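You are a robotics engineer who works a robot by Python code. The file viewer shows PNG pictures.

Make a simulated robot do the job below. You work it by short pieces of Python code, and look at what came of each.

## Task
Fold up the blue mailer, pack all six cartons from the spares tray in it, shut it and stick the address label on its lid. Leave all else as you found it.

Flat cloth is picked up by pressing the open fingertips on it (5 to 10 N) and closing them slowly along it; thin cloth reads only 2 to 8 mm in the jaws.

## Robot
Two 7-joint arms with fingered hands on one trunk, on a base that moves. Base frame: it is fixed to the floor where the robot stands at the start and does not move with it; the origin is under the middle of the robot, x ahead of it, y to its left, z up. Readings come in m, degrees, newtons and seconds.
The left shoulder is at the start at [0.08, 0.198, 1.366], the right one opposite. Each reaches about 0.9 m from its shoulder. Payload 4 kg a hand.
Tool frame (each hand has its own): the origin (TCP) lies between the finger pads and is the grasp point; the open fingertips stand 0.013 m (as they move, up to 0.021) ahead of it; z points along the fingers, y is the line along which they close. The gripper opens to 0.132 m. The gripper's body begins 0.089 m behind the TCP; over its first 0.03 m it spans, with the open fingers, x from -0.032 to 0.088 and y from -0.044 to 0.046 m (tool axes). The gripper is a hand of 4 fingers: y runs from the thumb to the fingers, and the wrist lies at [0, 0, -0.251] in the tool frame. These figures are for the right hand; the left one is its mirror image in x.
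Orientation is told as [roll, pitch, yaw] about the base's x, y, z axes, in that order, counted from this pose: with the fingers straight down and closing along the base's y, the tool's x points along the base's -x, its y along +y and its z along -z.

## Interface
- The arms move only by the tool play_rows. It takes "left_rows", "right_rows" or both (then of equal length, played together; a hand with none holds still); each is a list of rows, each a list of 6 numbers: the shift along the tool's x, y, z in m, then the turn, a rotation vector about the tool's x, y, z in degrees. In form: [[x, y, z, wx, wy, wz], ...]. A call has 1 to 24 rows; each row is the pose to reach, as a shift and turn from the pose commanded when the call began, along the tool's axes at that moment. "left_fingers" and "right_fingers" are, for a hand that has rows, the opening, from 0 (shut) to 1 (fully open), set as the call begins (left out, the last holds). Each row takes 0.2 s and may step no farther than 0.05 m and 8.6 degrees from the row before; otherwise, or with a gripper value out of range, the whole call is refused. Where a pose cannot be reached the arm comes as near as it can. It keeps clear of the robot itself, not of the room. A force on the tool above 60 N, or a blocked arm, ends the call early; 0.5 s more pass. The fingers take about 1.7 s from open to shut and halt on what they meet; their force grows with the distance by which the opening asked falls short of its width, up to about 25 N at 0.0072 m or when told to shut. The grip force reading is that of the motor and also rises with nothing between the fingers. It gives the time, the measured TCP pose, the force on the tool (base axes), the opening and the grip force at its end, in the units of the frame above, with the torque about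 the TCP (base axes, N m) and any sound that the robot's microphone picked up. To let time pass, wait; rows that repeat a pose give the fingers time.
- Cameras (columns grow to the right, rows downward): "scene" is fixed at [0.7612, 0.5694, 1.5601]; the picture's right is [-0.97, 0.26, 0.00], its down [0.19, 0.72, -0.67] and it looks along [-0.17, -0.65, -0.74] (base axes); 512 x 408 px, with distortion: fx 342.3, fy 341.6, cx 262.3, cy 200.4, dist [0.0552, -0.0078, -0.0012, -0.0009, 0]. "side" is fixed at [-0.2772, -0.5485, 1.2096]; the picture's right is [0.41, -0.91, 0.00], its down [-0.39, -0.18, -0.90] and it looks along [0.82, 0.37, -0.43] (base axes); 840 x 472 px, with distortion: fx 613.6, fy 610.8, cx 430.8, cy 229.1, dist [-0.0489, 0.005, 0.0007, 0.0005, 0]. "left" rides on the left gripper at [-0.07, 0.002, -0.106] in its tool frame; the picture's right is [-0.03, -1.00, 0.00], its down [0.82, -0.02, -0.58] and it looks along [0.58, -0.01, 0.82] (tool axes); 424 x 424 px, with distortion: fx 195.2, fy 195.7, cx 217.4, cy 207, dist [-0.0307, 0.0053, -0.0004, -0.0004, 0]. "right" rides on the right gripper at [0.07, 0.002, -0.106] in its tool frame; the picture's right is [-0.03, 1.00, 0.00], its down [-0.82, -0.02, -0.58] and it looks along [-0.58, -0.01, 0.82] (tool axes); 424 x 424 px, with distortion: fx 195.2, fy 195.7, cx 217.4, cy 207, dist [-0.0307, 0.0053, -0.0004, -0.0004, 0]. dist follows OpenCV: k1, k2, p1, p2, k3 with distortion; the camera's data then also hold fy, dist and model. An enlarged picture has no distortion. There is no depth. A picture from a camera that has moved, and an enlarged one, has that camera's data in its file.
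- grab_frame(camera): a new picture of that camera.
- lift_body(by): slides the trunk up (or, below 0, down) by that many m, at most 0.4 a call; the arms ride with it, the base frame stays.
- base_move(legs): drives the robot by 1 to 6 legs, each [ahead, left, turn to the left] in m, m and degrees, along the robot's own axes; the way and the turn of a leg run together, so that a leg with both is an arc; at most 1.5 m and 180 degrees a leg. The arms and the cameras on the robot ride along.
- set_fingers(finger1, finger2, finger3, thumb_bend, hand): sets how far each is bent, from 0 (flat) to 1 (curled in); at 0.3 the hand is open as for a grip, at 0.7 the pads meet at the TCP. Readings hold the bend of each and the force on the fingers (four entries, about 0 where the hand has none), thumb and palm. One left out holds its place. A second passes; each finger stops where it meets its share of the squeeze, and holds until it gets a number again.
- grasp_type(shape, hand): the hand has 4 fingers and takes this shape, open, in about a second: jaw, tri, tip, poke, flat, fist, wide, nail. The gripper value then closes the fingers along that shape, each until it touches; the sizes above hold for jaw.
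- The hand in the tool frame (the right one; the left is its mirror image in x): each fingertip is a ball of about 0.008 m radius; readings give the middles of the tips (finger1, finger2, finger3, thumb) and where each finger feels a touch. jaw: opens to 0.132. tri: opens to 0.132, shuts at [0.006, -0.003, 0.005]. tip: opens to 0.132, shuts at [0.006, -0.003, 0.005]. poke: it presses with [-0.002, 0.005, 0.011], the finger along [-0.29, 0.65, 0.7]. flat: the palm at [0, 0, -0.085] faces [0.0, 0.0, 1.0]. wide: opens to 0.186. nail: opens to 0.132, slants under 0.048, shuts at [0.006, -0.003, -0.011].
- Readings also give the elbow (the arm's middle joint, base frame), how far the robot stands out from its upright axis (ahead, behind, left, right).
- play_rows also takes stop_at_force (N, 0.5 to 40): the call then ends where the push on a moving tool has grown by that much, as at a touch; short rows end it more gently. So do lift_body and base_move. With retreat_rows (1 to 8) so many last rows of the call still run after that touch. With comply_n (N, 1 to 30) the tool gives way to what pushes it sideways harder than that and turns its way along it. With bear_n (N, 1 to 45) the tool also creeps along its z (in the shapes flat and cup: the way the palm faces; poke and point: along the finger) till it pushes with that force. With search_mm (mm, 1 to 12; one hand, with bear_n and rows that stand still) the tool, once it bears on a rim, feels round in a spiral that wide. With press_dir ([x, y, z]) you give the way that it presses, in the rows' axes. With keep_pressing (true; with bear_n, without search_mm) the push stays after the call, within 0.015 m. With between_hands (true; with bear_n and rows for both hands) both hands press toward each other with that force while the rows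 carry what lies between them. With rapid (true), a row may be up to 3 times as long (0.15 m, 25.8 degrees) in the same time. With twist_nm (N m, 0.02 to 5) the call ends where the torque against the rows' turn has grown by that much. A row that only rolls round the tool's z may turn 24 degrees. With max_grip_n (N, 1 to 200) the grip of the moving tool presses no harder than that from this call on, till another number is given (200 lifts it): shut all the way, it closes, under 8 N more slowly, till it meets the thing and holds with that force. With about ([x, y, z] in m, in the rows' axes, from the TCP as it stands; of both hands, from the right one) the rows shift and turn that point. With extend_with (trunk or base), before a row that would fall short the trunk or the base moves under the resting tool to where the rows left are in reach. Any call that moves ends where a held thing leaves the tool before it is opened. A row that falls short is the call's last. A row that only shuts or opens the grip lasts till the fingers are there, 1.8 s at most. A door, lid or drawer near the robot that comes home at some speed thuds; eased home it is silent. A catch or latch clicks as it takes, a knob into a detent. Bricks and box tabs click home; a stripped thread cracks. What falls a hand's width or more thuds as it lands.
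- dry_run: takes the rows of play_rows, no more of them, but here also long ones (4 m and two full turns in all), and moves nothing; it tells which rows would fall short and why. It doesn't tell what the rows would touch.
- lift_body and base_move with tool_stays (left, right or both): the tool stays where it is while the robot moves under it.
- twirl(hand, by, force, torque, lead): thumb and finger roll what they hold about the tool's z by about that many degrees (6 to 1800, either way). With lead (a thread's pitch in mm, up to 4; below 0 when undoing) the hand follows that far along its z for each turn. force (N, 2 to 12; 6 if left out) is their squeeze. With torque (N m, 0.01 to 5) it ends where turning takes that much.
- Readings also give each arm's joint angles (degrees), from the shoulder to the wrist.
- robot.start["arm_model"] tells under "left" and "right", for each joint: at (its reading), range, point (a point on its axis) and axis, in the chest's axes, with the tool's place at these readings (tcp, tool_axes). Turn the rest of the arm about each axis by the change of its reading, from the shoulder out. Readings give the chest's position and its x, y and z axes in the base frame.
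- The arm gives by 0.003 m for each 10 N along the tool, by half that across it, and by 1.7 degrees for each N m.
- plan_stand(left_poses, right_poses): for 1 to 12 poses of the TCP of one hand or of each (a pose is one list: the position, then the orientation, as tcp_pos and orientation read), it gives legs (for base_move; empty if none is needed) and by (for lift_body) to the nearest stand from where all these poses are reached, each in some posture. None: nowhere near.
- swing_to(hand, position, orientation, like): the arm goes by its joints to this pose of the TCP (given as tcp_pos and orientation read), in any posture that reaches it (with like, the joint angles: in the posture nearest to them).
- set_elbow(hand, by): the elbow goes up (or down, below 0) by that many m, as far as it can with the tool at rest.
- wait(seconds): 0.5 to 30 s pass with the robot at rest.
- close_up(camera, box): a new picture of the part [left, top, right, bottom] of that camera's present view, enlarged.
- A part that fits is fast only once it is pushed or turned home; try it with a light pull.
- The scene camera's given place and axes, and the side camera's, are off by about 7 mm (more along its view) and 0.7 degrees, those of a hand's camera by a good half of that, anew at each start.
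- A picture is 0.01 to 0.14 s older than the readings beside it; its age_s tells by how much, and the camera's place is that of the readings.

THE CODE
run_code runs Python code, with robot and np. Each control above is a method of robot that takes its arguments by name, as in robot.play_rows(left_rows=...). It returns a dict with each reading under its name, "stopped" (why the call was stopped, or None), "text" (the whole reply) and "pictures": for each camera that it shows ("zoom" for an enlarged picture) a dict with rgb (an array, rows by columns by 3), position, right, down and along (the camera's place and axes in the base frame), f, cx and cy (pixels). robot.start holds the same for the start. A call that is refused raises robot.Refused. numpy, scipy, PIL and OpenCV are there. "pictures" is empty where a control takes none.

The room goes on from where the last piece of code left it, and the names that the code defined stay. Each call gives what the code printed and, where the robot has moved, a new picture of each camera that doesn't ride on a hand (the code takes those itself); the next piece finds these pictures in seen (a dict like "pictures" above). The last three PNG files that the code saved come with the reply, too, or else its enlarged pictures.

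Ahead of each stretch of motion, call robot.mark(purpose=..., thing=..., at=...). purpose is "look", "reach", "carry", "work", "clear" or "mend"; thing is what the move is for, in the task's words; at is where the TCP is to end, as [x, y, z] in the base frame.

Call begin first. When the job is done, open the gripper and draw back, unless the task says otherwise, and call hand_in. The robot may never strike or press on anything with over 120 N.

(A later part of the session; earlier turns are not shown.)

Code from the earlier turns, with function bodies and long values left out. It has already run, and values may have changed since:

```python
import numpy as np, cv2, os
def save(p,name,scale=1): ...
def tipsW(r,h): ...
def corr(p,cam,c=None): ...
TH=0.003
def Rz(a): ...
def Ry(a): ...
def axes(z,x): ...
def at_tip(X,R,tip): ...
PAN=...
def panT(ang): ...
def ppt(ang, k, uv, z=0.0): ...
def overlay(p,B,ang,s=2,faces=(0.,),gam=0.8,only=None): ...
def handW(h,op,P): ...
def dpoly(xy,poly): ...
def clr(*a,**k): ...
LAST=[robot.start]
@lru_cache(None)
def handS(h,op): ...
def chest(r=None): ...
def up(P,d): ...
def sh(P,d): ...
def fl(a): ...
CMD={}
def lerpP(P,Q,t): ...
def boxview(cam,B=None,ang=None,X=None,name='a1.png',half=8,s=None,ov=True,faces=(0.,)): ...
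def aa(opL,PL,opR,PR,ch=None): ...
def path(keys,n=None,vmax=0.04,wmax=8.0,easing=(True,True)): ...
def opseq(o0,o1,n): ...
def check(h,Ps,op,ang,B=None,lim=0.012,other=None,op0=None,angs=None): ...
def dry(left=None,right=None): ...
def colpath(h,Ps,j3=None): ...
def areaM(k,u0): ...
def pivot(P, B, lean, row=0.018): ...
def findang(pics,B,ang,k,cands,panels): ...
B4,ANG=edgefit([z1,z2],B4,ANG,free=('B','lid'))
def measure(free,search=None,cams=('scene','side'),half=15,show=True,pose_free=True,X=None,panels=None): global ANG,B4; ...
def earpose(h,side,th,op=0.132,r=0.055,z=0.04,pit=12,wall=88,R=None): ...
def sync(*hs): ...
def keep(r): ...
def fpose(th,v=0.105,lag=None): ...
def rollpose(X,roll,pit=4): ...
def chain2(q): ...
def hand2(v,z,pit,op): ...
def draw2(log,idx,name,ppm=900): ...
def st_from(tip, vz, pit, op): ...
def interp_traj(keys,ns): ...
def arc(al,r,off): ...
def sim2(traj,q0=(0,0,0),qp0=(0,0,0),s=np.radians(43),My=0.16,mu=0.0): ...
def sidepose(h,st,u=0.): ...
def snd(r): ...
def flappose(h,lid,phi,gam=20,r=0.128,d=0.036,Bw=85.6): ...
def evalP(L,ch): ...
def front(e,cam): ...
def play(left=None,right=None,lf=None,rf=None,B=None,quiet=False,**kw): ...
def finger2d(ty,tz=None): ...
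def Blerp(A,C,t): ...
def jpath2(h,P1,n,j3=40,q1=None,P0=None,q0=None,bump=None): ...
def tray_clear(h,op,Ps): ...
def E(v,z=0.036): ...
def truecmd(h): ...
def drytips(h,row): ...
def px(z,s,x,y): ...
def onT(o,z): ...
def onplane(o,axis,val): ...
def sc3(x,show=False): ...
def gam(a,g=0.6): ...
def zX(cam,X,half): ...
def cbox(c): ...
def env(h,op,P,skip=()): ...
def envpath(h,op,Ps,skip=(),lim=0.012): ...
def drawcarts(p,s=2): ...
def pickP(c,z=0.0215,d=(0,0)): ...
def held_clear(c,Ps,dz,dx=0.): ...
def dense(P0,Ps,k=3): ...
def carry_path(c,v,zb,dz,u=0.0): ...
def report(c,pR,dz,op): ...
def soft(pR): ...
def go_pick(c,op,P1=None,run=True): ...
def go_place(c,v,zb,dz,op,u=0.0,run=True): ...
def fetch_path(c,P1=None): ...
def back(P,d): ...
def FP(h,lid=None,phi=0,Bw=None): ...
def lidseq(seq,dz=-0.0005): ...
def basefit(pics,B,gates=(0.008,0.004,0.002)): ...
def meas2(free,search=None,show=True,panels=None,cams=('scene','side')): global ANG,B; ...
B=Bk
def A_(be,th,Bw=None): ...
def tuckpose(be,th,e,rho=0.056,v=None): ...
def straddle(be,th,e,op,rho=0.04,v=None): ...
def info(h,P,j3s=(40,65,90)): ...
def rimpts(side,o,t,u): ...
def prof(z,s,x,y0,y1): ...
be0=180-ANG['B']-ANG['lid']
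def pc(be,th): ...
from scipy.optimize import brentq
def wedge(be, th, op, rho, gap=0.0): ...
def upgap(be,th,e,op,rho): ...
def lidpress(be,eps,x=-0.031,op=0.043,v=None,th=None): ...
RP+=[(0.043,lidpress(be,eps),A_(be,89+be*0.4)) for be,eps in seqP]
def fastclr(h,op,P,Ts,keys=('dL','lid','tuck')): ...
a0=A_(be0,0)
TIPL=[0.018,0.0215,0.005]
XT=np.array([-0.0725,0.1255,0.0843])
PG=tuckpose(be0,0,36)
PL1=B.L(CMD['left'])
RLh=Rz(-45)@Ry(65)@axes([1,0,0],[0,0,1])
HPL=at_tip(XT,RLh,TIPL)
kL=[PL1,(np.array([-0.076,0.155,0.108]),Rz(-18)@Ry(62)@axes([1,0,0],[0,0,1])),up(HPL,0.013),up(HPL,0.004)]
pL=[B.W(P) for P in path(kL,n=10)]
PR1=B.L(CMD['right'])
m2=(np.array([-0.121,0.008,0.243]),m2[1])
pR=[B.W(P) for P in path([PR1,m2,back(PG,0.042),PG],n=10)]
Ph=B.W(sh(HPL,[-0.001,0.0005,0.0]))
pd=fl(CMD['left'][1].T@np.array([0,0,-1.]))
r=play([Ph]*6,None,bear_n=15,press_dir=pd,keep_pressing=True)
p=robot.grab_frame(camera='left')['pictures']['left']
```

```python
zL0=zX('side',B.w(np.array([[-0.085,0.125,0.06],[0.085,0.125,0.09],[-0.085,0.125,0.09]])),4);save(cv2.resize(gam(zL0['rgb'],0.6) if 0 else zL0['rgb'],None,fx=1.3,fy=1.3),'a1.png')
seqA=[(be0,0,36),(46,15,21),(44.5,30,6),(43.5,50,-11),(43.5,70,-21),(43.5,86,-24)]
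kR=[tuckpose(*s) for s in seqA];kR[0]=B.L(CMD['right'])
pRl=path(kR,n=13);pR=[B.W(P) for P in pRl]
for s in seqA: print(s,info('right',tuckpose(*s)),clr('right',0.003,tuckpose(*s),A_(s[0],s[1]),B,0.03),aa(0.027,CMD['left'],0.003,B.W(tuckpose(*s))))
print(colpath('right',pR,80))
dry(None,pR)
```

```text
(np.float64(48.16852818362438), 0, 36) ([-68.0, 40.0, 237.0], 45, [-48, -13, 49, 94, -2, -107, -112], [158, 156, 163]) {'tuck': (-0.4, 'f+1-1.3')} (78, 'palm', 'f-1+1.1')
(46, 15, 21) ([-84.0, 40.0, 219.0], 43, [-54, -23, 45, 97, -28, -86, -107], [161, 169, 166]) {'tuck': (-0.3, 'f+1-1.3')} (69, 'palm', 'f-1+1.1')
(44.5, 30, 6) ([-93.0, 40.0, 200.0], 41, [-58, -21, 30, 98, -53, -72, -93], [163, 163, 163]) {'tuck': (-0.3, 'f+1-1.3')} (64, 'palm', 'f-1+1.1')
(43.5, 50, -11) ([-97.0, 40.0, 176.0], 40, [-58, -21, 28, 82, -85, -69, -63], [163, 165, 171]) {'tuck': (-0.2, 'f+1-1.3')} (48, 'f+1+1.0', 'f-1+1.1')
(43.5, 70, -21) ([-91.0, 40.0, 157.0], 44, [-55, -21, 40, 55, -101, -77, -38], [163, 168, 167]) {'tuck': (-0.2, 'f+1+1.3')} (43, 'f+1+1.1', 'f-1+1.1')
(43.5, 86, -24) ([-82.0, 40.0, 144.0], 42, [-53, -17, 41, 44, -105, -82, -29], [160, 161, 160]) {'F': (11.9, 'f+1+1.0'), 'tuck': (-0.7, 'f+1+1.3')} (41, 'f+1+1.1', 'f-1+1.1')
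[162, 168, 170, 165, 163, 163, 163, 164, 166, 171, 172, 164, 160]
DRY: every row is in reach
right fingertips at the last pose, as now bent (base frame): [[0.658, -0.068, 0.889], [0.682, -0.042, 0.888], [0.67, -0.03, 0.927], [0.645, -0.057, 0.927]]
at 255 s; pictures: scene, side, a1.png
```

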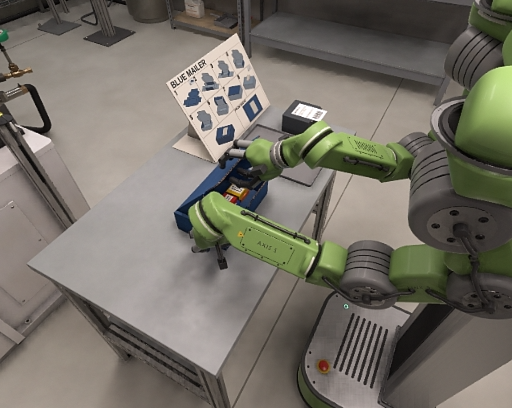

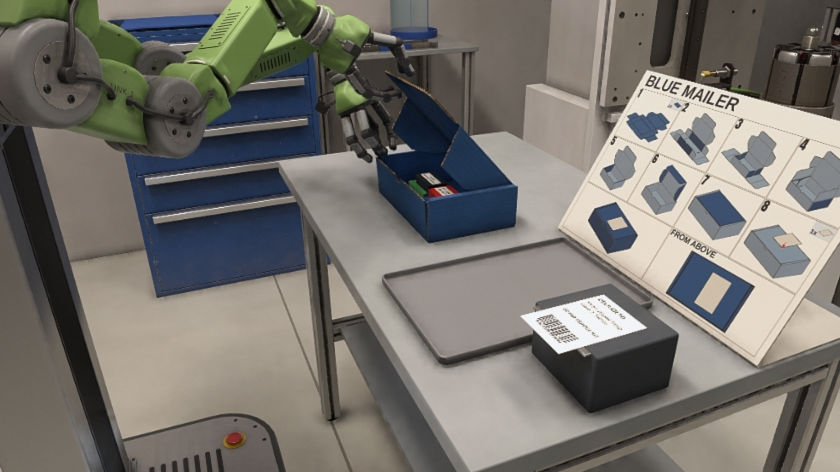

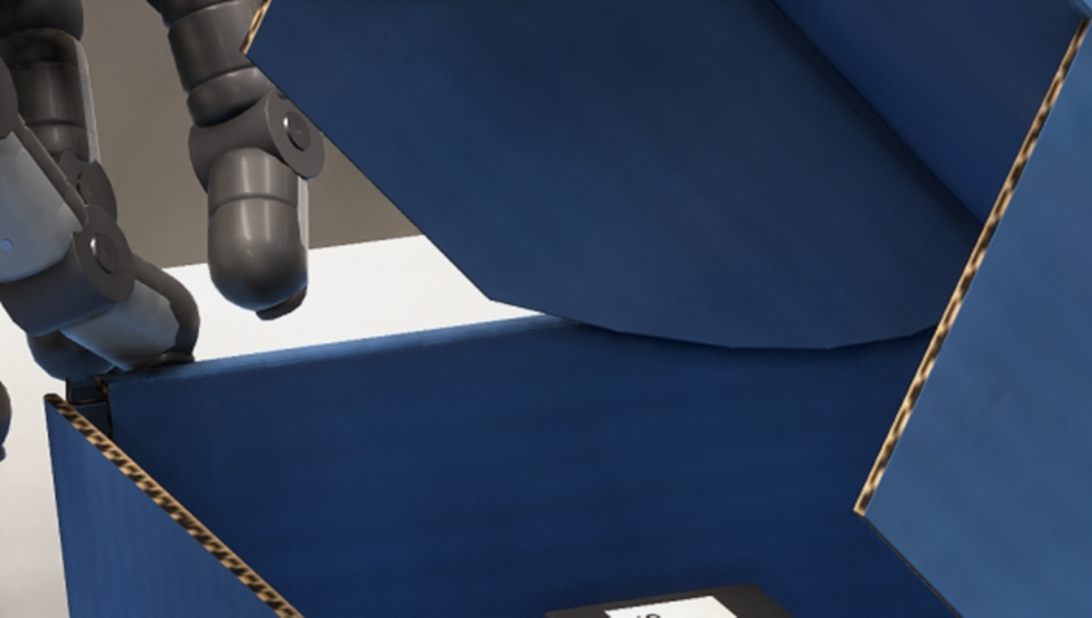

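```python
robot.mark(purpose='work',thing='tuck flap of the blue mailer',at=fl(pR[-1][0]))
r=play(None,[CMD['right']],rf=0,max_grip_n=12)
if r['right_opening']<0.007:
    r=play(None,pR)
a1=A_(43.5,86)
z=boxview('side',half=35,name='a1.png',ang=a1);z=boxview('scene',half=25,name='a2.png',ang=a1)
```

```text
L [-69.4 156.3  77.9] z [ 0.32 -0.32 -0.89] F [ 0.9  8.8 14.9] M [-0.48 -0.04  0.08] op 0.0268 grip 0.2 ff [0.1, 16.7, 0.0, 0.0, 0.0, 0.0] q [   9  -33   79   59   55 -108 -107]
R [-68.5  38.1 237.7] z [ 0.81 -0.   -0.59] F [-1.  -2.4  0.6] M [0.04 0.04 0.  ] op 0.0 grip 12.4 ff [12.2, 10.9, 11.1, 0.0, 11.8, 0.0] q [ -48  -32   82   69   -9  -95 -110]
t 257.9 chest z 1.2508
L [-70.1 155.9  77.3] z [ 0.32 -0.32 -0.89] F [ 2.8  6.8 15.4] M [-0.45 -0.03  0.07] op 0.0268 grip 0.0 ff [0.0, 16.6, 0.0, 0.1, 0.1, 0.0] q [   9  -33   79   58   55 -108 -107]
R [-84.9  37.4 144.7] z [0.91 0.   0.41] F [-4.4 -3.9  3.8] M [ 0.05 -0.05  0.05] op 0.0 grip 11.9 ff [11.1, 9.3, 13.3, 0.0, 12.3, 0.0] q [ -53  -13   28   56 -106  -79  -32]
t 261.0 chest z 1.2526
at 261 s; pictures: scene, side, a1.png, a2.png
```

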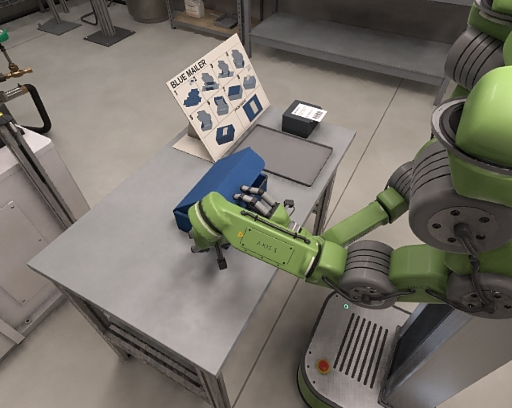

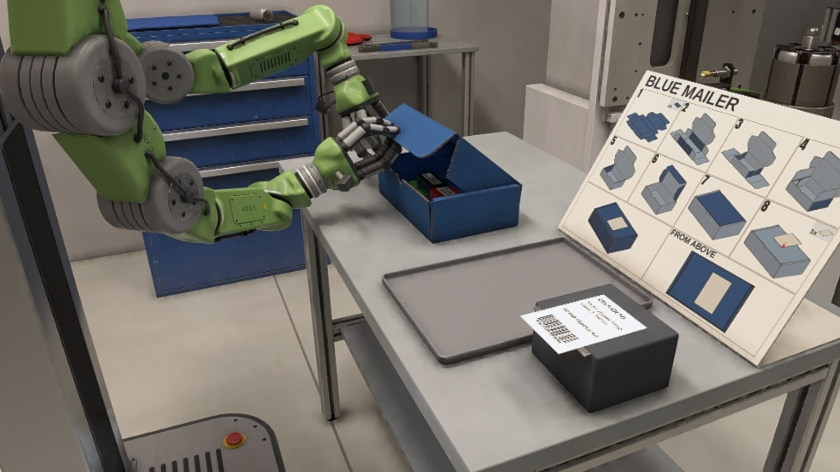

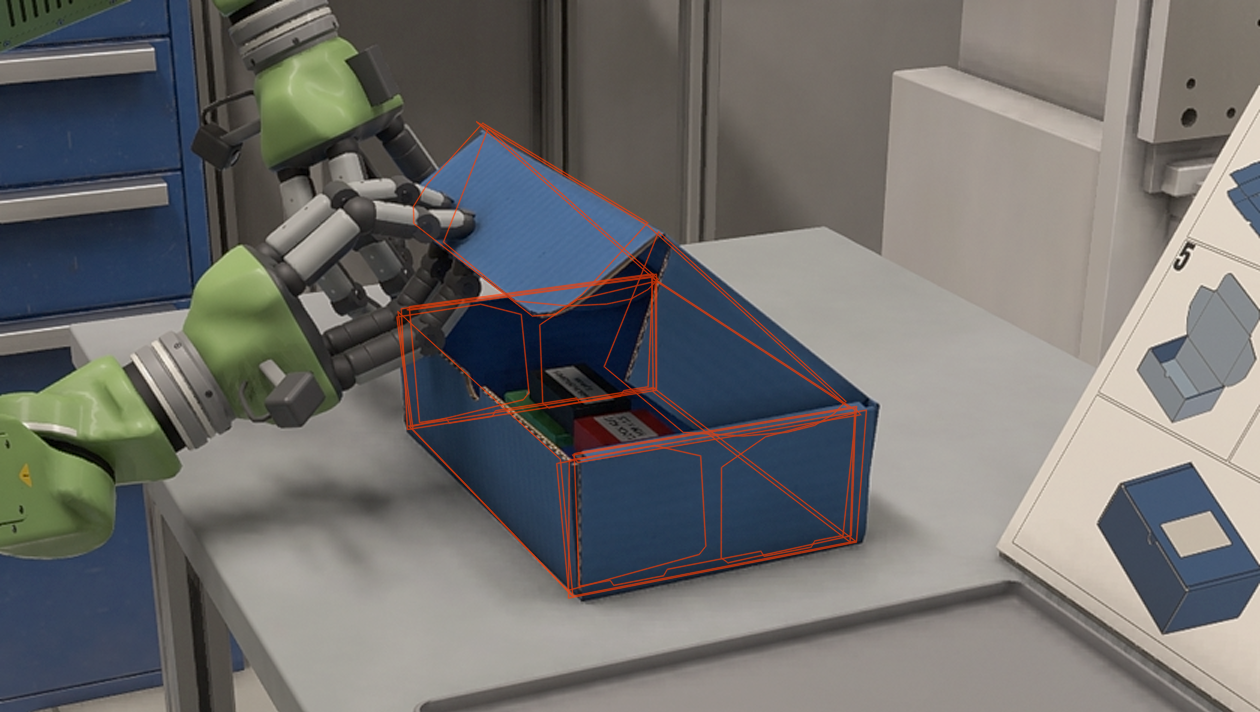

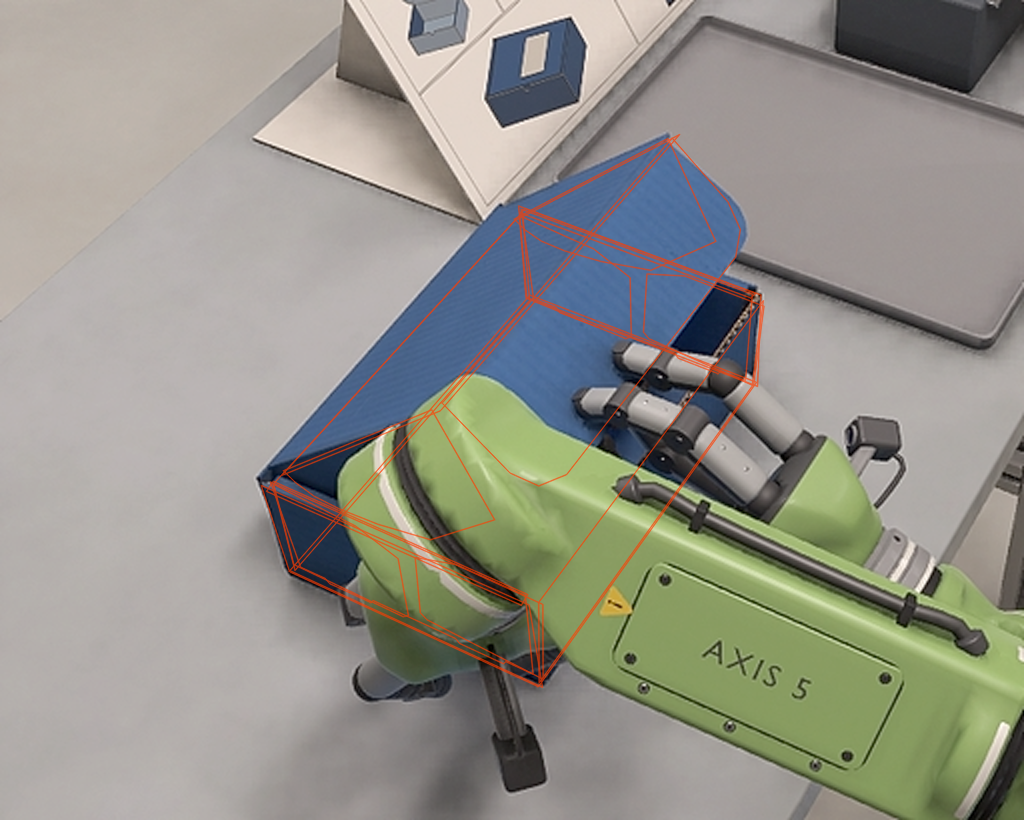

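```python
ANG=dict(ANG,B=88.,lid=48.,tuck=80.,F=87.)
zs=meas2(['B','lid','tuck','F'],None,panels=['F','tuck','lid','B'])
print({k:round(float(ANG[k]),1) for k in ('B','lid','tuck','F')},'beta',180-ANG['B']-ANG['lid'])
print((B.l(tipsW(LAST[0],'right'))*1000).round(1));print((B.l(tipsW(LAST[0],'left'))*1000).round(1))
```

```text
base [ 237.4 -408.3] yaw 1.53 n [10, 50] med 0.18
shift [0. 0.] yaw 0.0 {'B': (np.float64(86.2), np.float64(0.5)), 'lid': (np.float64(53.5), np.float64(0.7)), 'tuck': (np.float64(74.7), np.float64(1.1)), 'F': (np.float64(85.0), np.float64(0.1))} | n {'F': 27, 'tuck': 32, 'lid': 0, 'B': 0} med 0.37
{'B': 86.2, 'lid': 53.5, 'tuck': 74.7, 'F': 85.0} beta 40.28856681406748
[[-78.6  20.9 141.3]
 [-79.   57.9 141. ]
 [-84.2  57.2 153.1]
 [-84.5  21.  153. ]]
[[-93.3 153.   64.4]
 [-70.8 129.7  80.3]
 [-41.3 159.8  80.6]
 [-63.1 182.1  64.9]]
at 261 s; pictures: a1.png, a2.png
```

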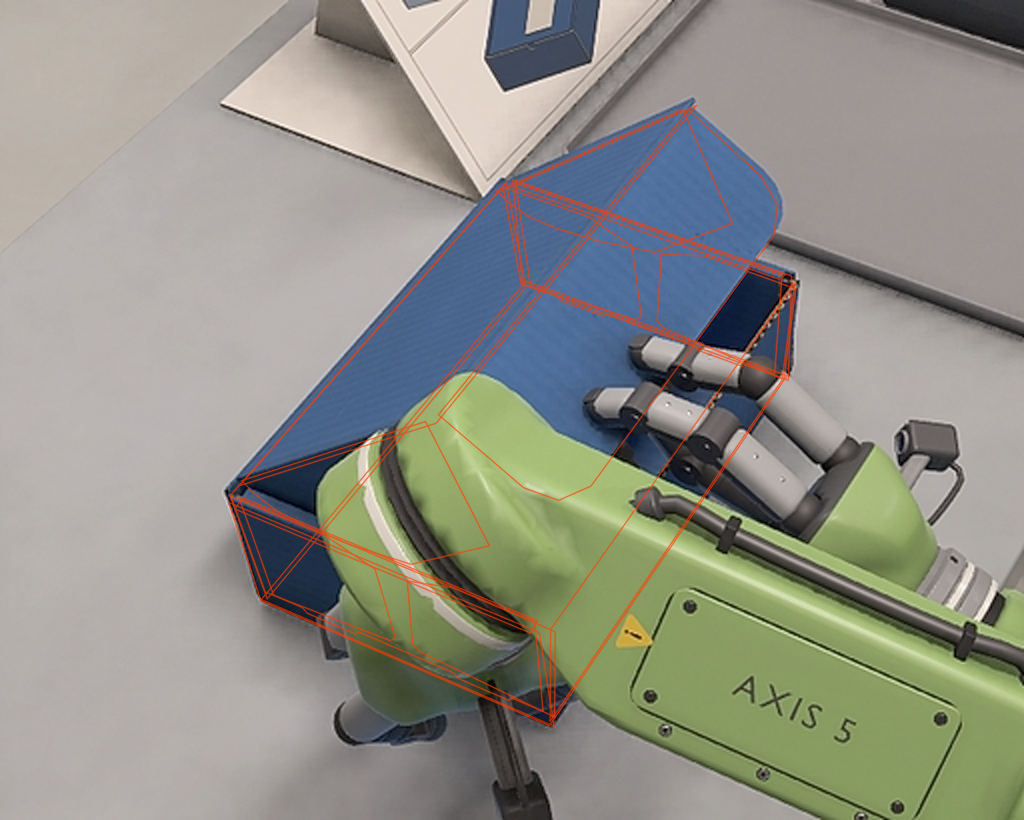

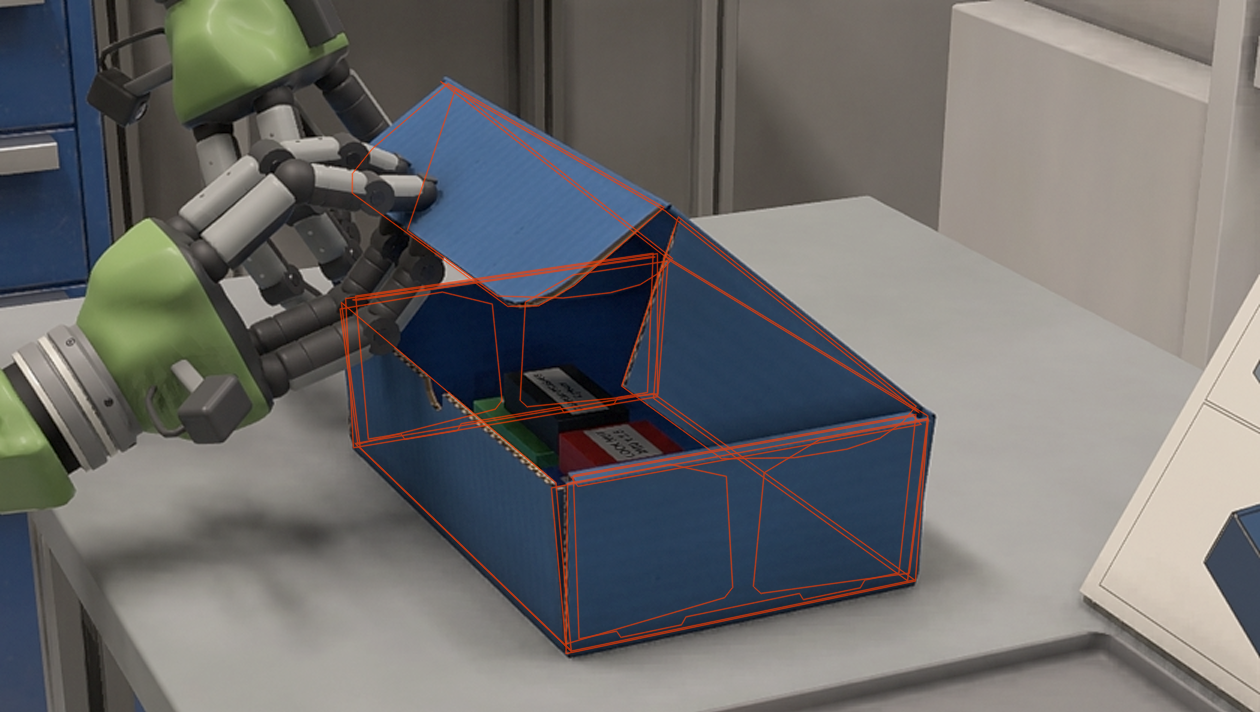

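```python
r=LAST[0]
for k in r:
    if 'touch' in k or 'feel' in k: print(k,r[k])
BW=86.2
Pc=B.L(CMD['right']);print(Pc, 'e',np.degrees(np.arcsin(-Pc[1][2,2])))
VT=float(Pc[0][1]);YW=np.degrees(np.arctan2(Pc[1][1,2],Pc[1][0,2]));print(VT,YW)
def upperpose(be,th,e,op,rho,yaw=0):
    X=ppt(A_(be,th),'tuck',[0.3165+rho,VT],-TH-0.007)[0];return at_tip(X,Rz(yaw)@front(e,-1),[0,-(op/2+0.008),0.005])
def rhos(seq,rho0=0.0555):
    a0_=seq[0][2]-(seq[0][0]-seq[0][1]);return [rho0-0.008*np.radians(e-(be-th)-a0_) for be,th,e in seq]
for op in (0.018,0.024):
    seqB=[(40.3,74.7,-24),(41,77,-17),(41.5,84,-9),(41.5,95,5),(39.5,104,20),(33,101,32),(27,98,38),(24,97,40),(21.5,96,40)]
    print('op',op)
    for (be,th,e),rho in zip(seqB,rhos(seqB)):
        P=upperpose(be,th,e,op,rho);a=A_(be,th)
        X,r_,N=handW('right',op,P);Rr,t=panT(a)['tuck'];x=(X-t)@Rr;d=np.hypot(dpoly(x[:,:2],PAN['tuck'][1]),np.maximum(np.abs(x[:,2]+TH/2)-TH/2,0))-r_
        low=np.array([n.startswith('f') and n[3:5]=='+1' for n in N]);upo=np.array([n.startswith('f') and n[3:5]=='-1' for n in N])&(np.linalg.norm((X-P[0])@P[1][:,1:]-[-(op/2+.008),0.005],axis=1)>0.008)
        tip=ppt(a,'tuck',[0.3855,0],-TH)[0]
        print((be,th,e),round(rho*1000,1),(P[0]*1000).round(),'lower-tuck',round(d[low].min()*1000,1),'upperlink-tuck',round(d[upo].min()*1000,1),{k:v for k,v in clr('right',op,P,a,B,0.02).items() if k!='tuck'},'tip',(tip[[0,2]]*1000).round())
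```

```text
left_touch [None, [0.0202, 0.0211, 0.0137], None, None]
right_touch [[0.0186, 0.0009, 0.0049], [-0.0182, 0.0013, 0.0042], [-0.0183, -0.0013, 0.0058], [0.0176, -0.0024, 0.0048]]
(array([-0.0832,  0.0422,  0.1438]), array([[-0.0243,  0.4068,  0.9132],
       [-0.9997, -0.0099, -0.0222],
       [-0.    , -0.9134,  0.407 ]])) e -24.014501791172165
0.04223326286365442 -1.3915586915030524
op 0.018
(40.3, 74.7, -24) 55.5 [-83.  42. 135.] lower-tuck 15.2 upperlink-tuck 9.0 {'F': (2.1, 'f+1+1.1')} tip [-93. 139.]
(41, 77, -17) 54.3 [-83.  42. 136.] lower-tuck 14.0 upperlink-tuck 9.7 {'F': (7.3, 'f+1+1.1')} tip [-91. 139.]
(41.5, 84, -9) 52.3 [-80.  42. 133.] lower-tuck 10.3 upperlink-tuck 10.3 {'F': (8.6, 'f+1+1.1')} tip [-85. 134.]
(41.5, 95, 5) 48.8 [-75.  42. 129.] lower-tuck 3.5 upperlink-tuck 9.7 {'F': (10.8, 'f+1+1.1')} tip [-75. 125.]
(39.5, 104, 20) 45.2 [-74.  42. 124.] lower-tuck 2.5 upperlink-tuck 6.8 {'F': (12.2, 'f+1+1.1')} tip [-68. 114.]
(33, 101, 32) 43.0 [-84.  42. 112.] lower-tuck 6.7 upperlink-tuck 4.2 {'F': (11.9, 'f+1+1.2'), 'lid': (19.5, 'f+1-1.1')} tip [-75.  97.]
(27, 98, 38) 41.7 [-92.  42.  99.] lower-tuck 10.5 upperlink-tuck 2.4 {'F': (4.4, 'f+1+1.3'), 'lid': (15.1, 'f+1-1.1')} tip [-79.  81.]
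(24, 97, 40) 41.2 [-94.  42.  92.] lower-tuck 12.4 upperlink-tuck 1.7 {'F': (3.7, 'f+1+1.3'), 'lid': (13.3, 'f+1-1.1')} tip [-81.  73.]
(21.5, 96, 40) 41.0 [-96.  42.  85.] lower-tuck 13.1 upperlink-tuck 1.3 {'F': (5.5, 'f+1+1.3'), 'lid': (12.6, 'f+1-1.1')} tip [-82.  66.]
op 0.024
(40.3, 74.7, -24) 55.5 [-82.  42. 132.] lower-tuck 21.1 upperlink-tuck 5.5 {'F': (-2.8, 'f+1+1.1')} tip [-93. 139.]
(41, 77, -17) 54.3 [-82.  42. 133.] lower-tuck 19.6 upperlink-tuck 6.0 {'F': (2.4, 'f+1+1.1')} tip [-91. 139.]
(41.5, 84, -9) 52.3 [-79.  42. 130.] lower-tuck 15.8 upperlink-tuck 6.5 {'F': (3.6, 'f+1+1.1')} tip [-85. 134.]
(41.5, 95, 5) 48.8 [-76.  42. 126.] lower-tuck 9.5 upperlink-tuck 6.1 {'F': (5.8, 'f+1+1.1')} tip [-75. 125.]
(39.5, 104, 20) 45.2 [-75.  42. 121.] lower-tuck 8.1 upperlink-tuck 4.2 {'F': (8.3, 'f+1+1.1')} tip [-68. 114.]
(33, 101, 32) 43.0 [-86.  42. 110.] lower-tuck 11.1 upperlink-tuck 2.5 {'F': (8.4, 'f+1+1.2'), 'lid': (19.9, 'f+1-1.1')} tip [-75.  97.]
(27, 98, 38) 41.7 [-93.  42.  97.] lower-tuck 14.4 upperlink-tuck 1.4 {'F': (4.9, 'f+1+1.3'), 'lid': (15.5, 'f+1-1.1')} tip [-79.  81.]
(24, 97, 40) 41.2 [-96.  42.  90.] lower-tuck 16.2 upperlink-tuck 0.9 {'F': (7.5, 'f+1+1.3'), 'lid': (13.7, 'f+1-1.1')} tip [-81.  73.]
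(21.5, 96, 40) 41.0 [-98.  42.  83.] lower-tuck 16.8 upperlink-tuck 0.7 {'F': (9.8, 'f+1+1.3'), 'lid': (13.0, 'f+1-1.1')} tip [-82.  66.]
at 261 s; pictures: none, as the robot has not moved
```

```python
OPB=0.020
seqB=[(40.3,74.7,-24),(40.6,76,-19.5),(41,78.5,-14.5),(41.3,83,-9),(41.5,88,-3),(41.4,93,3.5),(41,98,10),(40,102,16),(38.5,104,21.5),(36.5,103.5,26),(35,103,28.5)]
rh=rhos(seqB)
pRl=[upperpose(be,th,e,(0.012 if i==1 else OPB),rho,YW*max(0,1-i/8)) for i,((be,th,e),rho) in enumerate(zip(seqB,rh))][1:]
pR=[B.W(P) for P in pRl]
check('right',pR,OPB,None,angs=[A_(be,th) for be,th,e in seqB[1:]],other=(0.027,CMD['left']))
print(colpath('right',pR,80),rh[-1]);dry(None,pR)
robot.mark(purpose='work',thing='tuck flap of the blue mailer',at=fl(pR[-1][0]))
r=play(None,pR,rf=OPB,max_grip_n=200)
print(r['right_touch'])
ANG=dict(A_(35,103))
zs=meas2(['B','lid','tuck','F'],None,panels=['F','tuck','lid','B','dR'])
print({k:round(float(ANG[k]),1) for k in ('B','lid','tuck','F')},'beta',180-ANG['B']-ANG['lid'])
print((B.l(tipsW(LAST[0],'right'))*1000).round(1));print((B.l(tipsW(LAST[0],'left'))*1000).round(1))
```

```text
right 10 rows; step [0.006 6.502] margin 41 (4, array([-55., -25.,  40.,  74., -69., -63., -74.])) 
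   clear {'F': (6.1, 'f-1+1.1', 1), 'tuck': (-1.4, 'f-1-1.3', 1)} 
   arms (41, 'f+1+1.1', 'f-1+1.1', 0)
[163, 167, 172, 174, 170, 168, 167, 167, 168, 169] 0.043478172112263055
DRY: every row is in reach
right fingertips at the last pose, as now bent (base frame): [[0.652, -0.062, 0.868], [0.674, -0.034, 0.869], [0.68, -0.039, 0.88], [0.656, -0.066, 0.88]]
L [-68.2 158.   77.2] z [ 0.31 -0.32 -0.9 ] F [ 1.   5.1 15.4] M [-0.51 -0.06  0.09] op 0.0271 grip 0.0 ff [0.0, 16.3, 0.0, 0.0, 0.0, 0.0] q [   9  -32   79   58   55 -108 -107]
R [-82.3  41.9 115.7] z [ 0.88  0.01 -0.47] F [-2.8  0.3  2.2] M [ 0.02 -0.05  0.04] op 0.0187 grip 0.0 ff [0.0, 0.1, 3.3, 0.0, 0.0, 0.0] q [ -51  -37   66   68  -31  -71 -100]
t 263.5 chest z 1.2518
[None, None, [-0.0171, -0.0196, 0.0155], None]
base [ 237.4 -408.4] yaw 1.55 n [10, 50] med 0.18
shift [0. 0.] yaw 0.0 {'B': (np.float64(85.6), np.float64(0.2)), 'lid': (np.float64(55.1), np.float64(0.3)), 'tuck': (np.float64(104.9), np.float64(0.8)), 'F': (np.float64(85.0), np.float64(0.1))} | n {'F': 23, 'tuck': 26, 'lid': 1, 'B': 0, 'dR': 8} med 0.31
{'B': 85.6, 'lid': 55.1, 'tuck': 104.9, 'F': 85.0} beta 39.29393718529858
[[-84.4  24.1  97.1]
 [-87.   60.4  97.7]
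 [-67.5  60.  130.6]
 [-68.6  24.1 129.3]]
[[-93.1 153.4  64.3]
 [-71.4 130.8  80.6]
 [-41.1 160.1  80.5]
 [-62.9 182.4  64.8]]
at 264 s; pictures: scene, side, a1.png, a2.png
```

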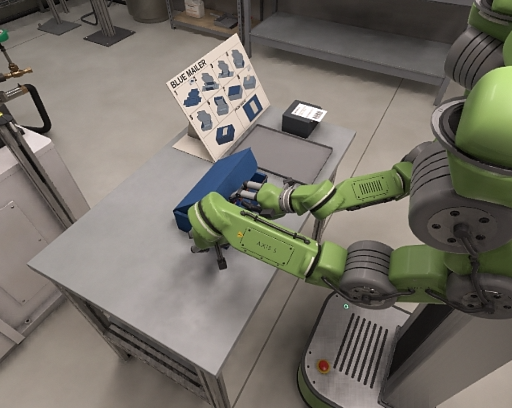

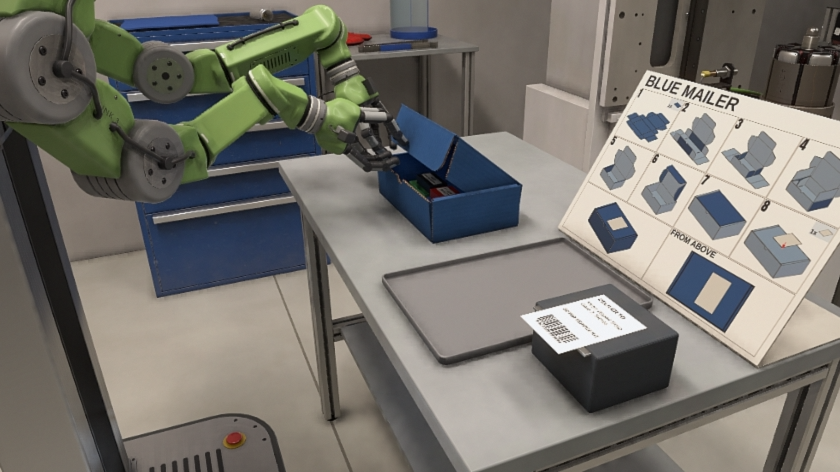

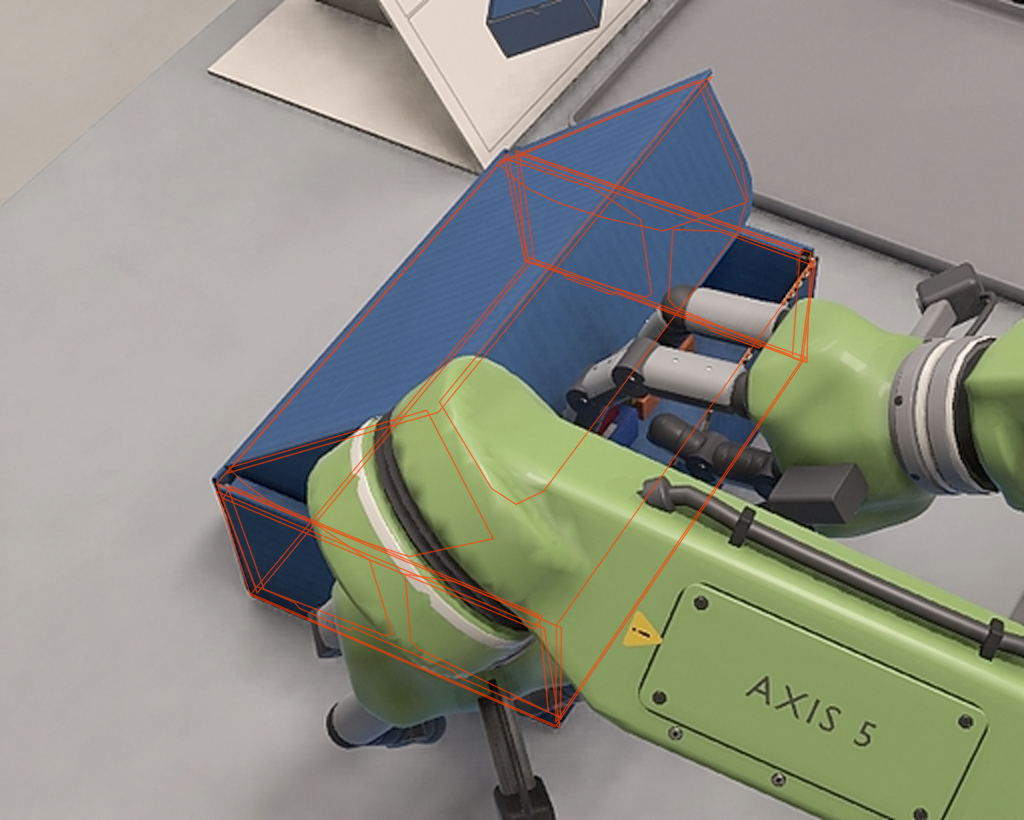

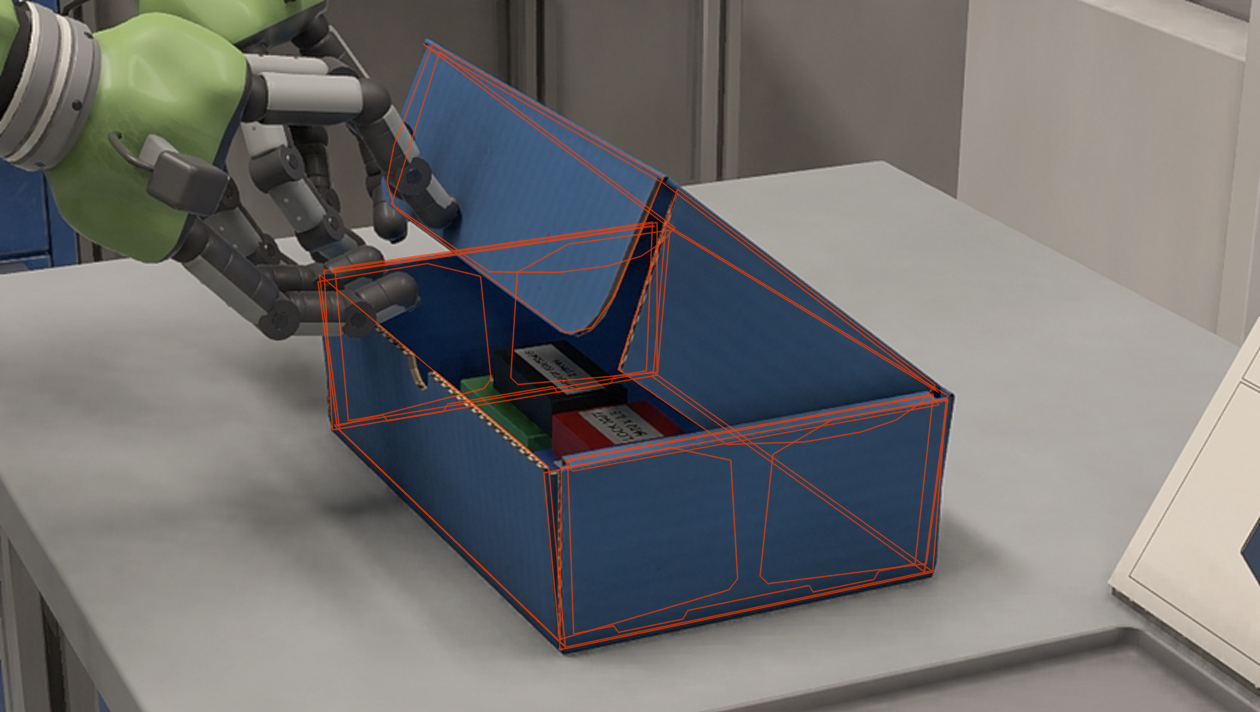

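```python
r=LAST[0];print(r['right_fingertips'],r['left_fingertips'])
for op in (0,0.02,0.027,0.043):
    S,N=handS('right',op);i=np.where(N=='f+1+1.3')[0];print(op,S[i[-1]].round(4))
BW=86.
Pc=B.L(CMD['right']);VT=float(Pc[0][1])
OPS=0.043
def lowP(u,z,e,op=OPS): return at_tip([u,VT,z],front(e,-1),[0,op/2+0.008,0.007])
kR=[Pc,lowP(-0.112,0.112,36),lowP(-0.124,0.15,45),lowP(-0.113,0.186,52),lowP(-0.088,0.194,55)]
pRl=path(kR,n=9);pR=[B.W(P) for P in pRl]
ops=opseq(0.02,OPS,len(pR))
for P,o in zip(pRl,ops):
    lo=P[0]+P[1]@[0,o/2+.008,0.007];u_=P[0]+P[1]@[0,-o/2-.008,0.007]
    print((lo[[0,2]]*1000).round(),(u_[[0,2]]*1000).round(),[{k:v for k,v in clr('right',o,P,A_(be,th),B,0.012).items()} for be,th in ((40,62),(47,62))])
check('right',pR,OPS,A_(41,62),other=(0.027,CMD['left']));print(colpath('right',pR,80))
```

```text
[[0.018, 0.0174, 0.0069], [-0.0183, 0.018, 0.0045], [-0.0179, -0.0202, 0.0061], [0.018, -0.0185, 0.0055]] [[-0.0182, 0.0212, 0.0054], [0.0171, 0.0213, 0.0048], [0.017, -0.0209, 0.0047], [-0.0179, -0.0207, 0.0049]]
0 [0.018  0.008  0.005  0.0082]
0.02 [0.018  0.018  0.005  0.0082]
0.027 [0.018  0.0215 0.005  0.0082]
0.043 [0.018  0.0295 0.0051 0.0082]
[-92.  97.] [-69. 135.] [{'tuck': (-9.0, 'f+1-1.1')}, {'tuck': (-9.4, 'f+1-1.1')}]
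[-106.  102.] [-73. 151.] [{'tuck': (-8.5, 'f+1-1.2')}, {'tuck': (-9.0, 'f+1-1.1')}]
[-115.  118.] [-79. 164.] [{'tuck': (-2.9, 'f+1-1.3')}, {'tuck': (-8.5, 'f+1-1.2')}]
[-121.  135.] [-82. 179.] [{'tuck': (11.9, 'f+1-1.3')}, {'tuck': (-3.6, 'f+1-1.3')}]
[-124.  153.] [-82. 195.] [{}, {'tuck': (11.5, 'f-1-1.3')}]
[-120.  174.] [-75. 213.] [{}, {}]
[-107.  190.] [-60. 225.] [{}, {}]
[-95. 193.] [-47. 227.] [{}, {}]
[-88. 194.] [-40. 228.] [{}, {}]
right 9 rows; step [0.021 4.154] margin 35 (7, array([ -42.,   -9.,   60.,   80.,   22., -127., -105.])) 
   clear {'F': (11.5, 'f-1+1.3', 0), 'tuck': (-8.9, 'f+1-1.2', 0)} 
   arms (43, 'f+1+1.1', 'f-1+1.3', 0)
[168, 167, 169, 169, 164, 157, 151, 149, 149]
at 264 s; pictures: none, as the robot has not moved
```

```python
def lowP(u,z,e,op=OPS): return at_tip([u,VT,z],front(e,-1),[0,op/2+0.008,0.005])
kR=[Pc,lowP(-0.112,0.112,36),lowP(-0.123,0.15,45),lowP(-0.112,0.184,52),lowP(-0.088,0.190,55)]
pRl=path(kR,n=9);pR=[B.W(P) for P in pRl]
dry(None,pR)
robot.mark(purpose='reach',thing='tuck flap and lid of the blue mailer',at=fl(pR[-1][0]))
r=play(None,pR,rf=OPS)
ANG=dict(A_(42,62,88))
zs=meas2(['B','lid','tuck','F'],{'tuck':(40,90,['tuck'])},panels=['F','tuck','lid','B','dR'])
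print({k:round(float(ANG[k]),1) for k in ('B','lid','tuck','F')},'beta',180-ANG['B']-ANG['lid'])
print((B.l(tipsW(LAST[0],'right'))*1000).round(1));print((B.l(tipsW(LAST[0],'left'))*1000).round(1))
```

```text
DRY: every row is in reach
right fingertips at the last pose, as now bent (base frame): [[0.652, -0.063, 0.958], [0.676, -0.035, 0.958], [0.7, -0.056, 0.979], [0.675, -0.082, 0.978]]
L [-68.  158.2  77.2] z [ 0.31 -0.32 -0.9 ] F [ 1.7  5.8 15.7] M [-0.51 -0.05  0.08] op 0.0271 grip 0.0 ff [0.1, 15.7, 0.0, 0.0, 0.0, 0.0] q [   9  -33   79   59   56 -108 -107]
R [-67.5  42.3 211.4] z [ 0.58 -0.   -0.82] F [-0.1  0.3 -0.4] M [0.01 0.01 0.03] op 0.0426 grip 0.0 ff [0.1, 0.1, 0.1, 0.0, 0.0, 0.0] q [ -41  -22   88   53   14 -110 -110]
t 266.2 chest z 1.2514
base [ 237.6 -408.4] yaw 1.61 n [19, 50] med 0.18
shift [0. 0.] yaw 0.0 {'B': (np.float64(85.8), np.float64(0.2)), 'lid': (np.float64(47.5), np.float64(0.4)), 'tuck': (np.float64(70.7), np.float64(0.6)), 'F': (np.float64(85.0), np.float64(0.1))} | n {'F': 41, 'tuck': 40, 'lid': 0, 'B': 0, 'dR': 8} med 0.31
{'B': 85.8, 'lid': 47.5, 'tuck': 70.7, 'F': 85.0} beta 46.69080851694706
[[-89.2  24.7 190. ]
 [-89.3  60.2 191. ]
 [-40.3  60.5 224.2]
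 [-40.2  24.3 224.6]]
[[-92.9 153.6  64.4]
 [-71.2 131.   80.5]
 [-40.9 160.3  80.5]
 [-62.7 182.6  64.8]]
at 266 s; pictures: scene, side, a1.png, a2.png
```

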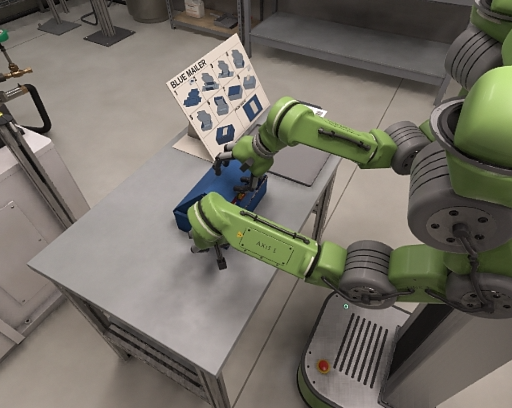

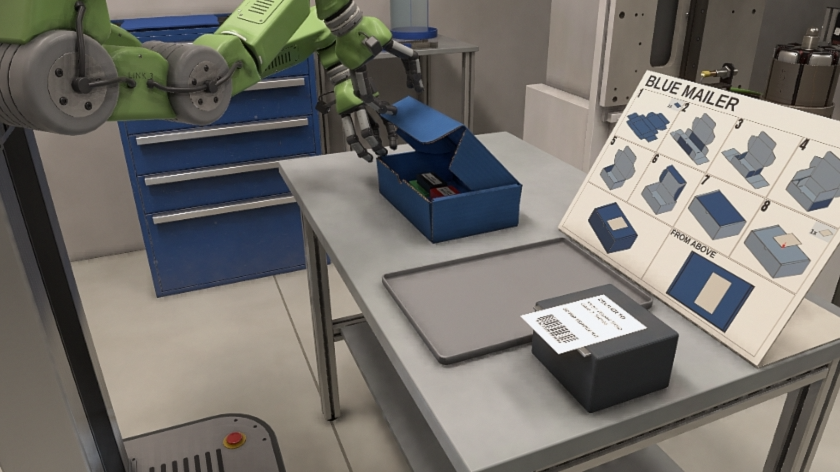

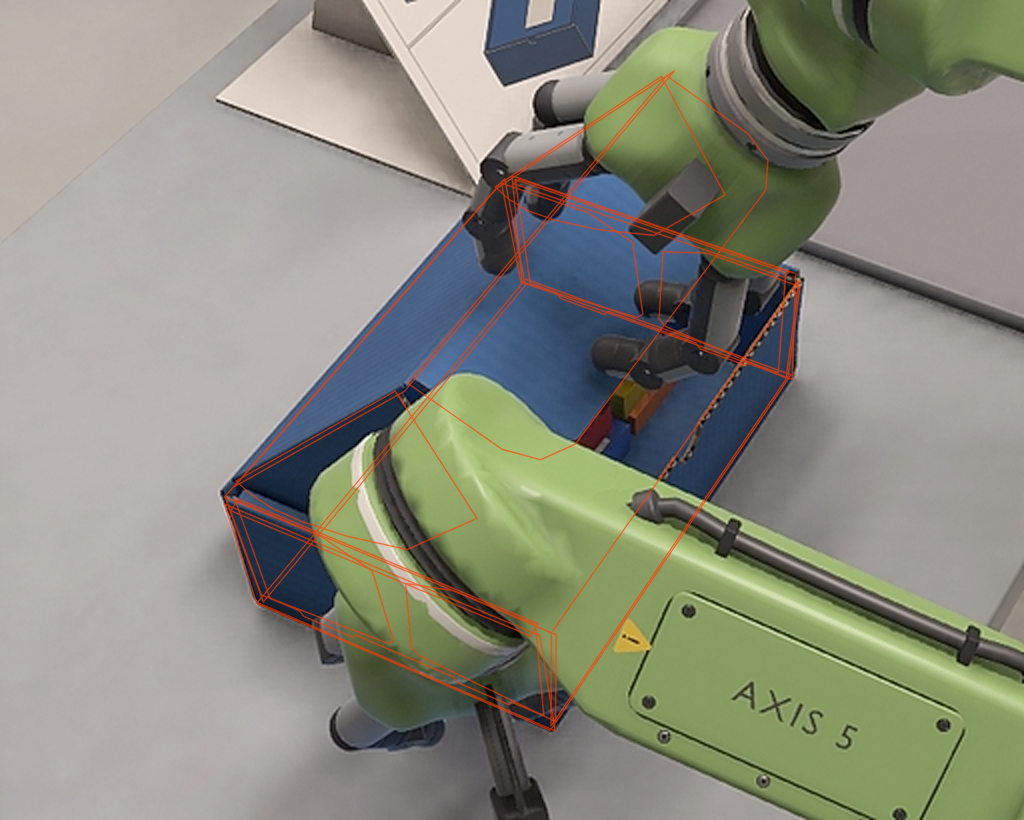

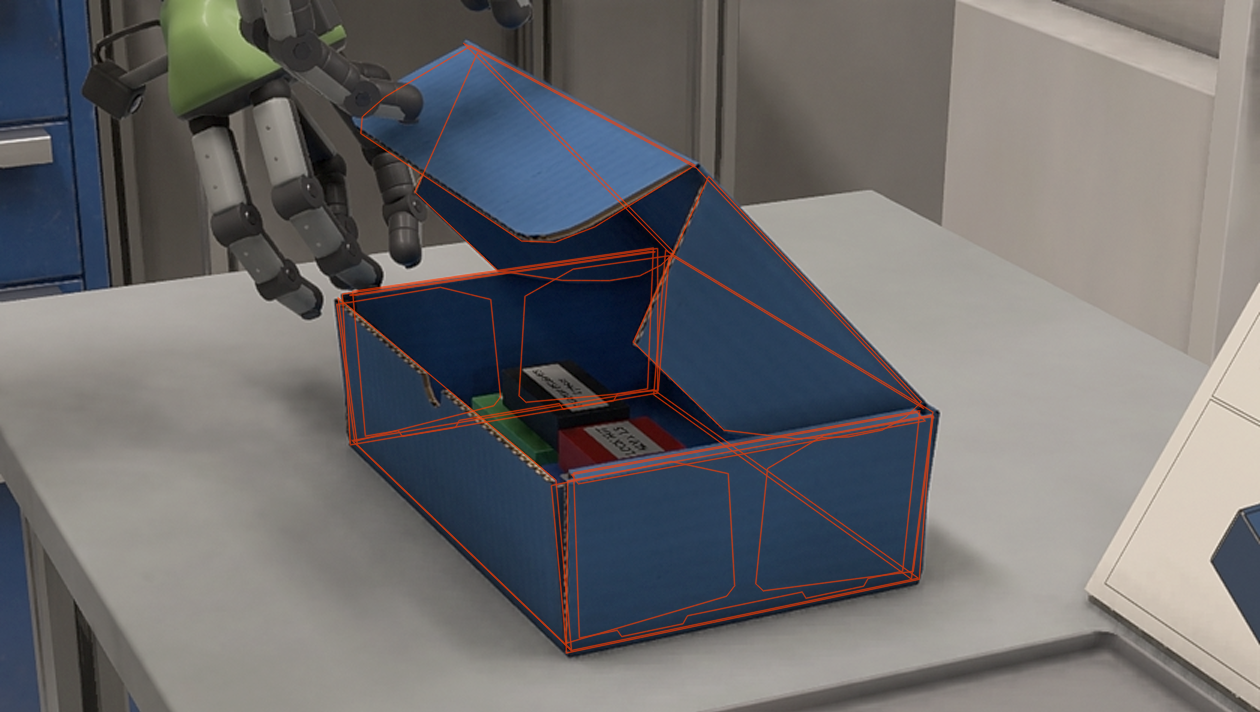

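```python
BW=86.
def wedge(be,th,rho,op=OPS,gap=-0.3):
    e=brentq(lambda e:upgap2(be,th,e,op,rho)-gap,35,85);return e
def upgap2(be,th,e,op,rho):
    a=A_(be,th);R,t=panT(a)['lid'];P=straddle(be,th,e,op,rho);X=P[0]+P[1]@np.array([0,-(op/2+0.008),0.005]);x=(X-t)@R
    return (-x[2]-TH-0.008)*1000
seqS=[(46.7,69,57,0.047),(42.5,80,60,0.045)]
for be,th,rho in [(37,91,0.043),(32,99,0.042),(27.5,102,0.042)]:
    seqS.append((be,th,wedge(be,th,rho),rho))
print(seqS)
kR=[B.L(CMD['right'])]+[straddle(be,th,e,OPS,rho) for be,th,e,rho in seqS]
for (be,th,e,rho),P in zip(seqS,kR[1:]): print(info('right',P),clr('right',OPS,P,A_(be,th),B,0.02),upgap(be,th,e,OPS,rho),(ppt(A_(be,th),'tuck',[0.3855,0],-TH)[0]*1000).round())
pRl=path(kR,n=10);pR=[B.W(P) for P in pRl];print([(P[0]*1000).round().tolist() for P in pRl]);dry(None,pR)
```

```text
[(46.7, 69, 57, 0.047), (42.5, 80, 60, 0.045), (37, 91, 64.44609110161058, 0.043), (32, 99, 59.84419343212538, 0.042), (27.5, 102, 55.15999504497345, 0.042)]
([-48.0, 42.0, 201.0], 37, [-38, -4, 58, 74, 24, -124, -108], [171, 154, 147]) {'lid': (13.8, 'f+1-1.3'), 'tuck': (-0.3, 'f+1+1.3')} (np.float64(8.1), 15) [-87.   0. 165.]
([-49.0, 42.0, 181.0], 37, [-38, -4, 58, 71, 26, -124, -108], [171, 154, 146]) {'lid': (3.9, 'f+1-1.3'), 'tuck': (-0.3, 'f+1+1.3')} (np.float64(4.1), -1) [-86.   0. 141.]
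([-49.0, 42.0, 158.0], 38, [-36, -2, 56, 68, 29, -125, -107], [173, 156, 147]) {'lid': (-0.5, 'f+1-1.3'), 'tuck': (-0.3, 'f+1+1.3')} (np.float64(-0.3), -18) [-82.   0. 115.]
([-51.0, 42.0, 143.0], 44, [-38, -2, 47, 77, 23, -119, -110], [165, 151, 145]) {'lid': (-0.5, 'f+1-1.3'), 'tuck': (-0.3, 'f+1+1.3')} (np.float64(-0.3), -25) [-77.   0.  95.]
([-54.0, 42.0, 130.0], 49, [-39, -2, 37, 87, 17, -114, -111], [159, 149, 146]) {'lid': (-0.5, 'f+1-1.3'), 'tuck': (-0.3, 'f+1+1.3')} (np.float64(-0.3), -27) [-75.   0.  81.]
[[-61.0, 42.0, 210.0], [-51.0, 42.0, 206.0], [-48.0, 42.0, 193.0], [-49.0, 42.0, 179.0], [-49.0, 42.0, 167.0], [-49.0, 42.0, 153.0], [-50.0, 42.0, 145.0], [-52.0, 42.0, 138.0], [-53.0, 42.0, 133.0], [-54.0, 42.0, 130.0]]
DRY: every row is in reach
right fingertips at the last pose, as now bent (base frame): [[0.654, -0.065, 0.871], [0.678, -0.038, 0.871], [0.716, -0.07, 0.905], [0.692, -0.097, 0.905]]
at 266 s; pictures: scene, side
```

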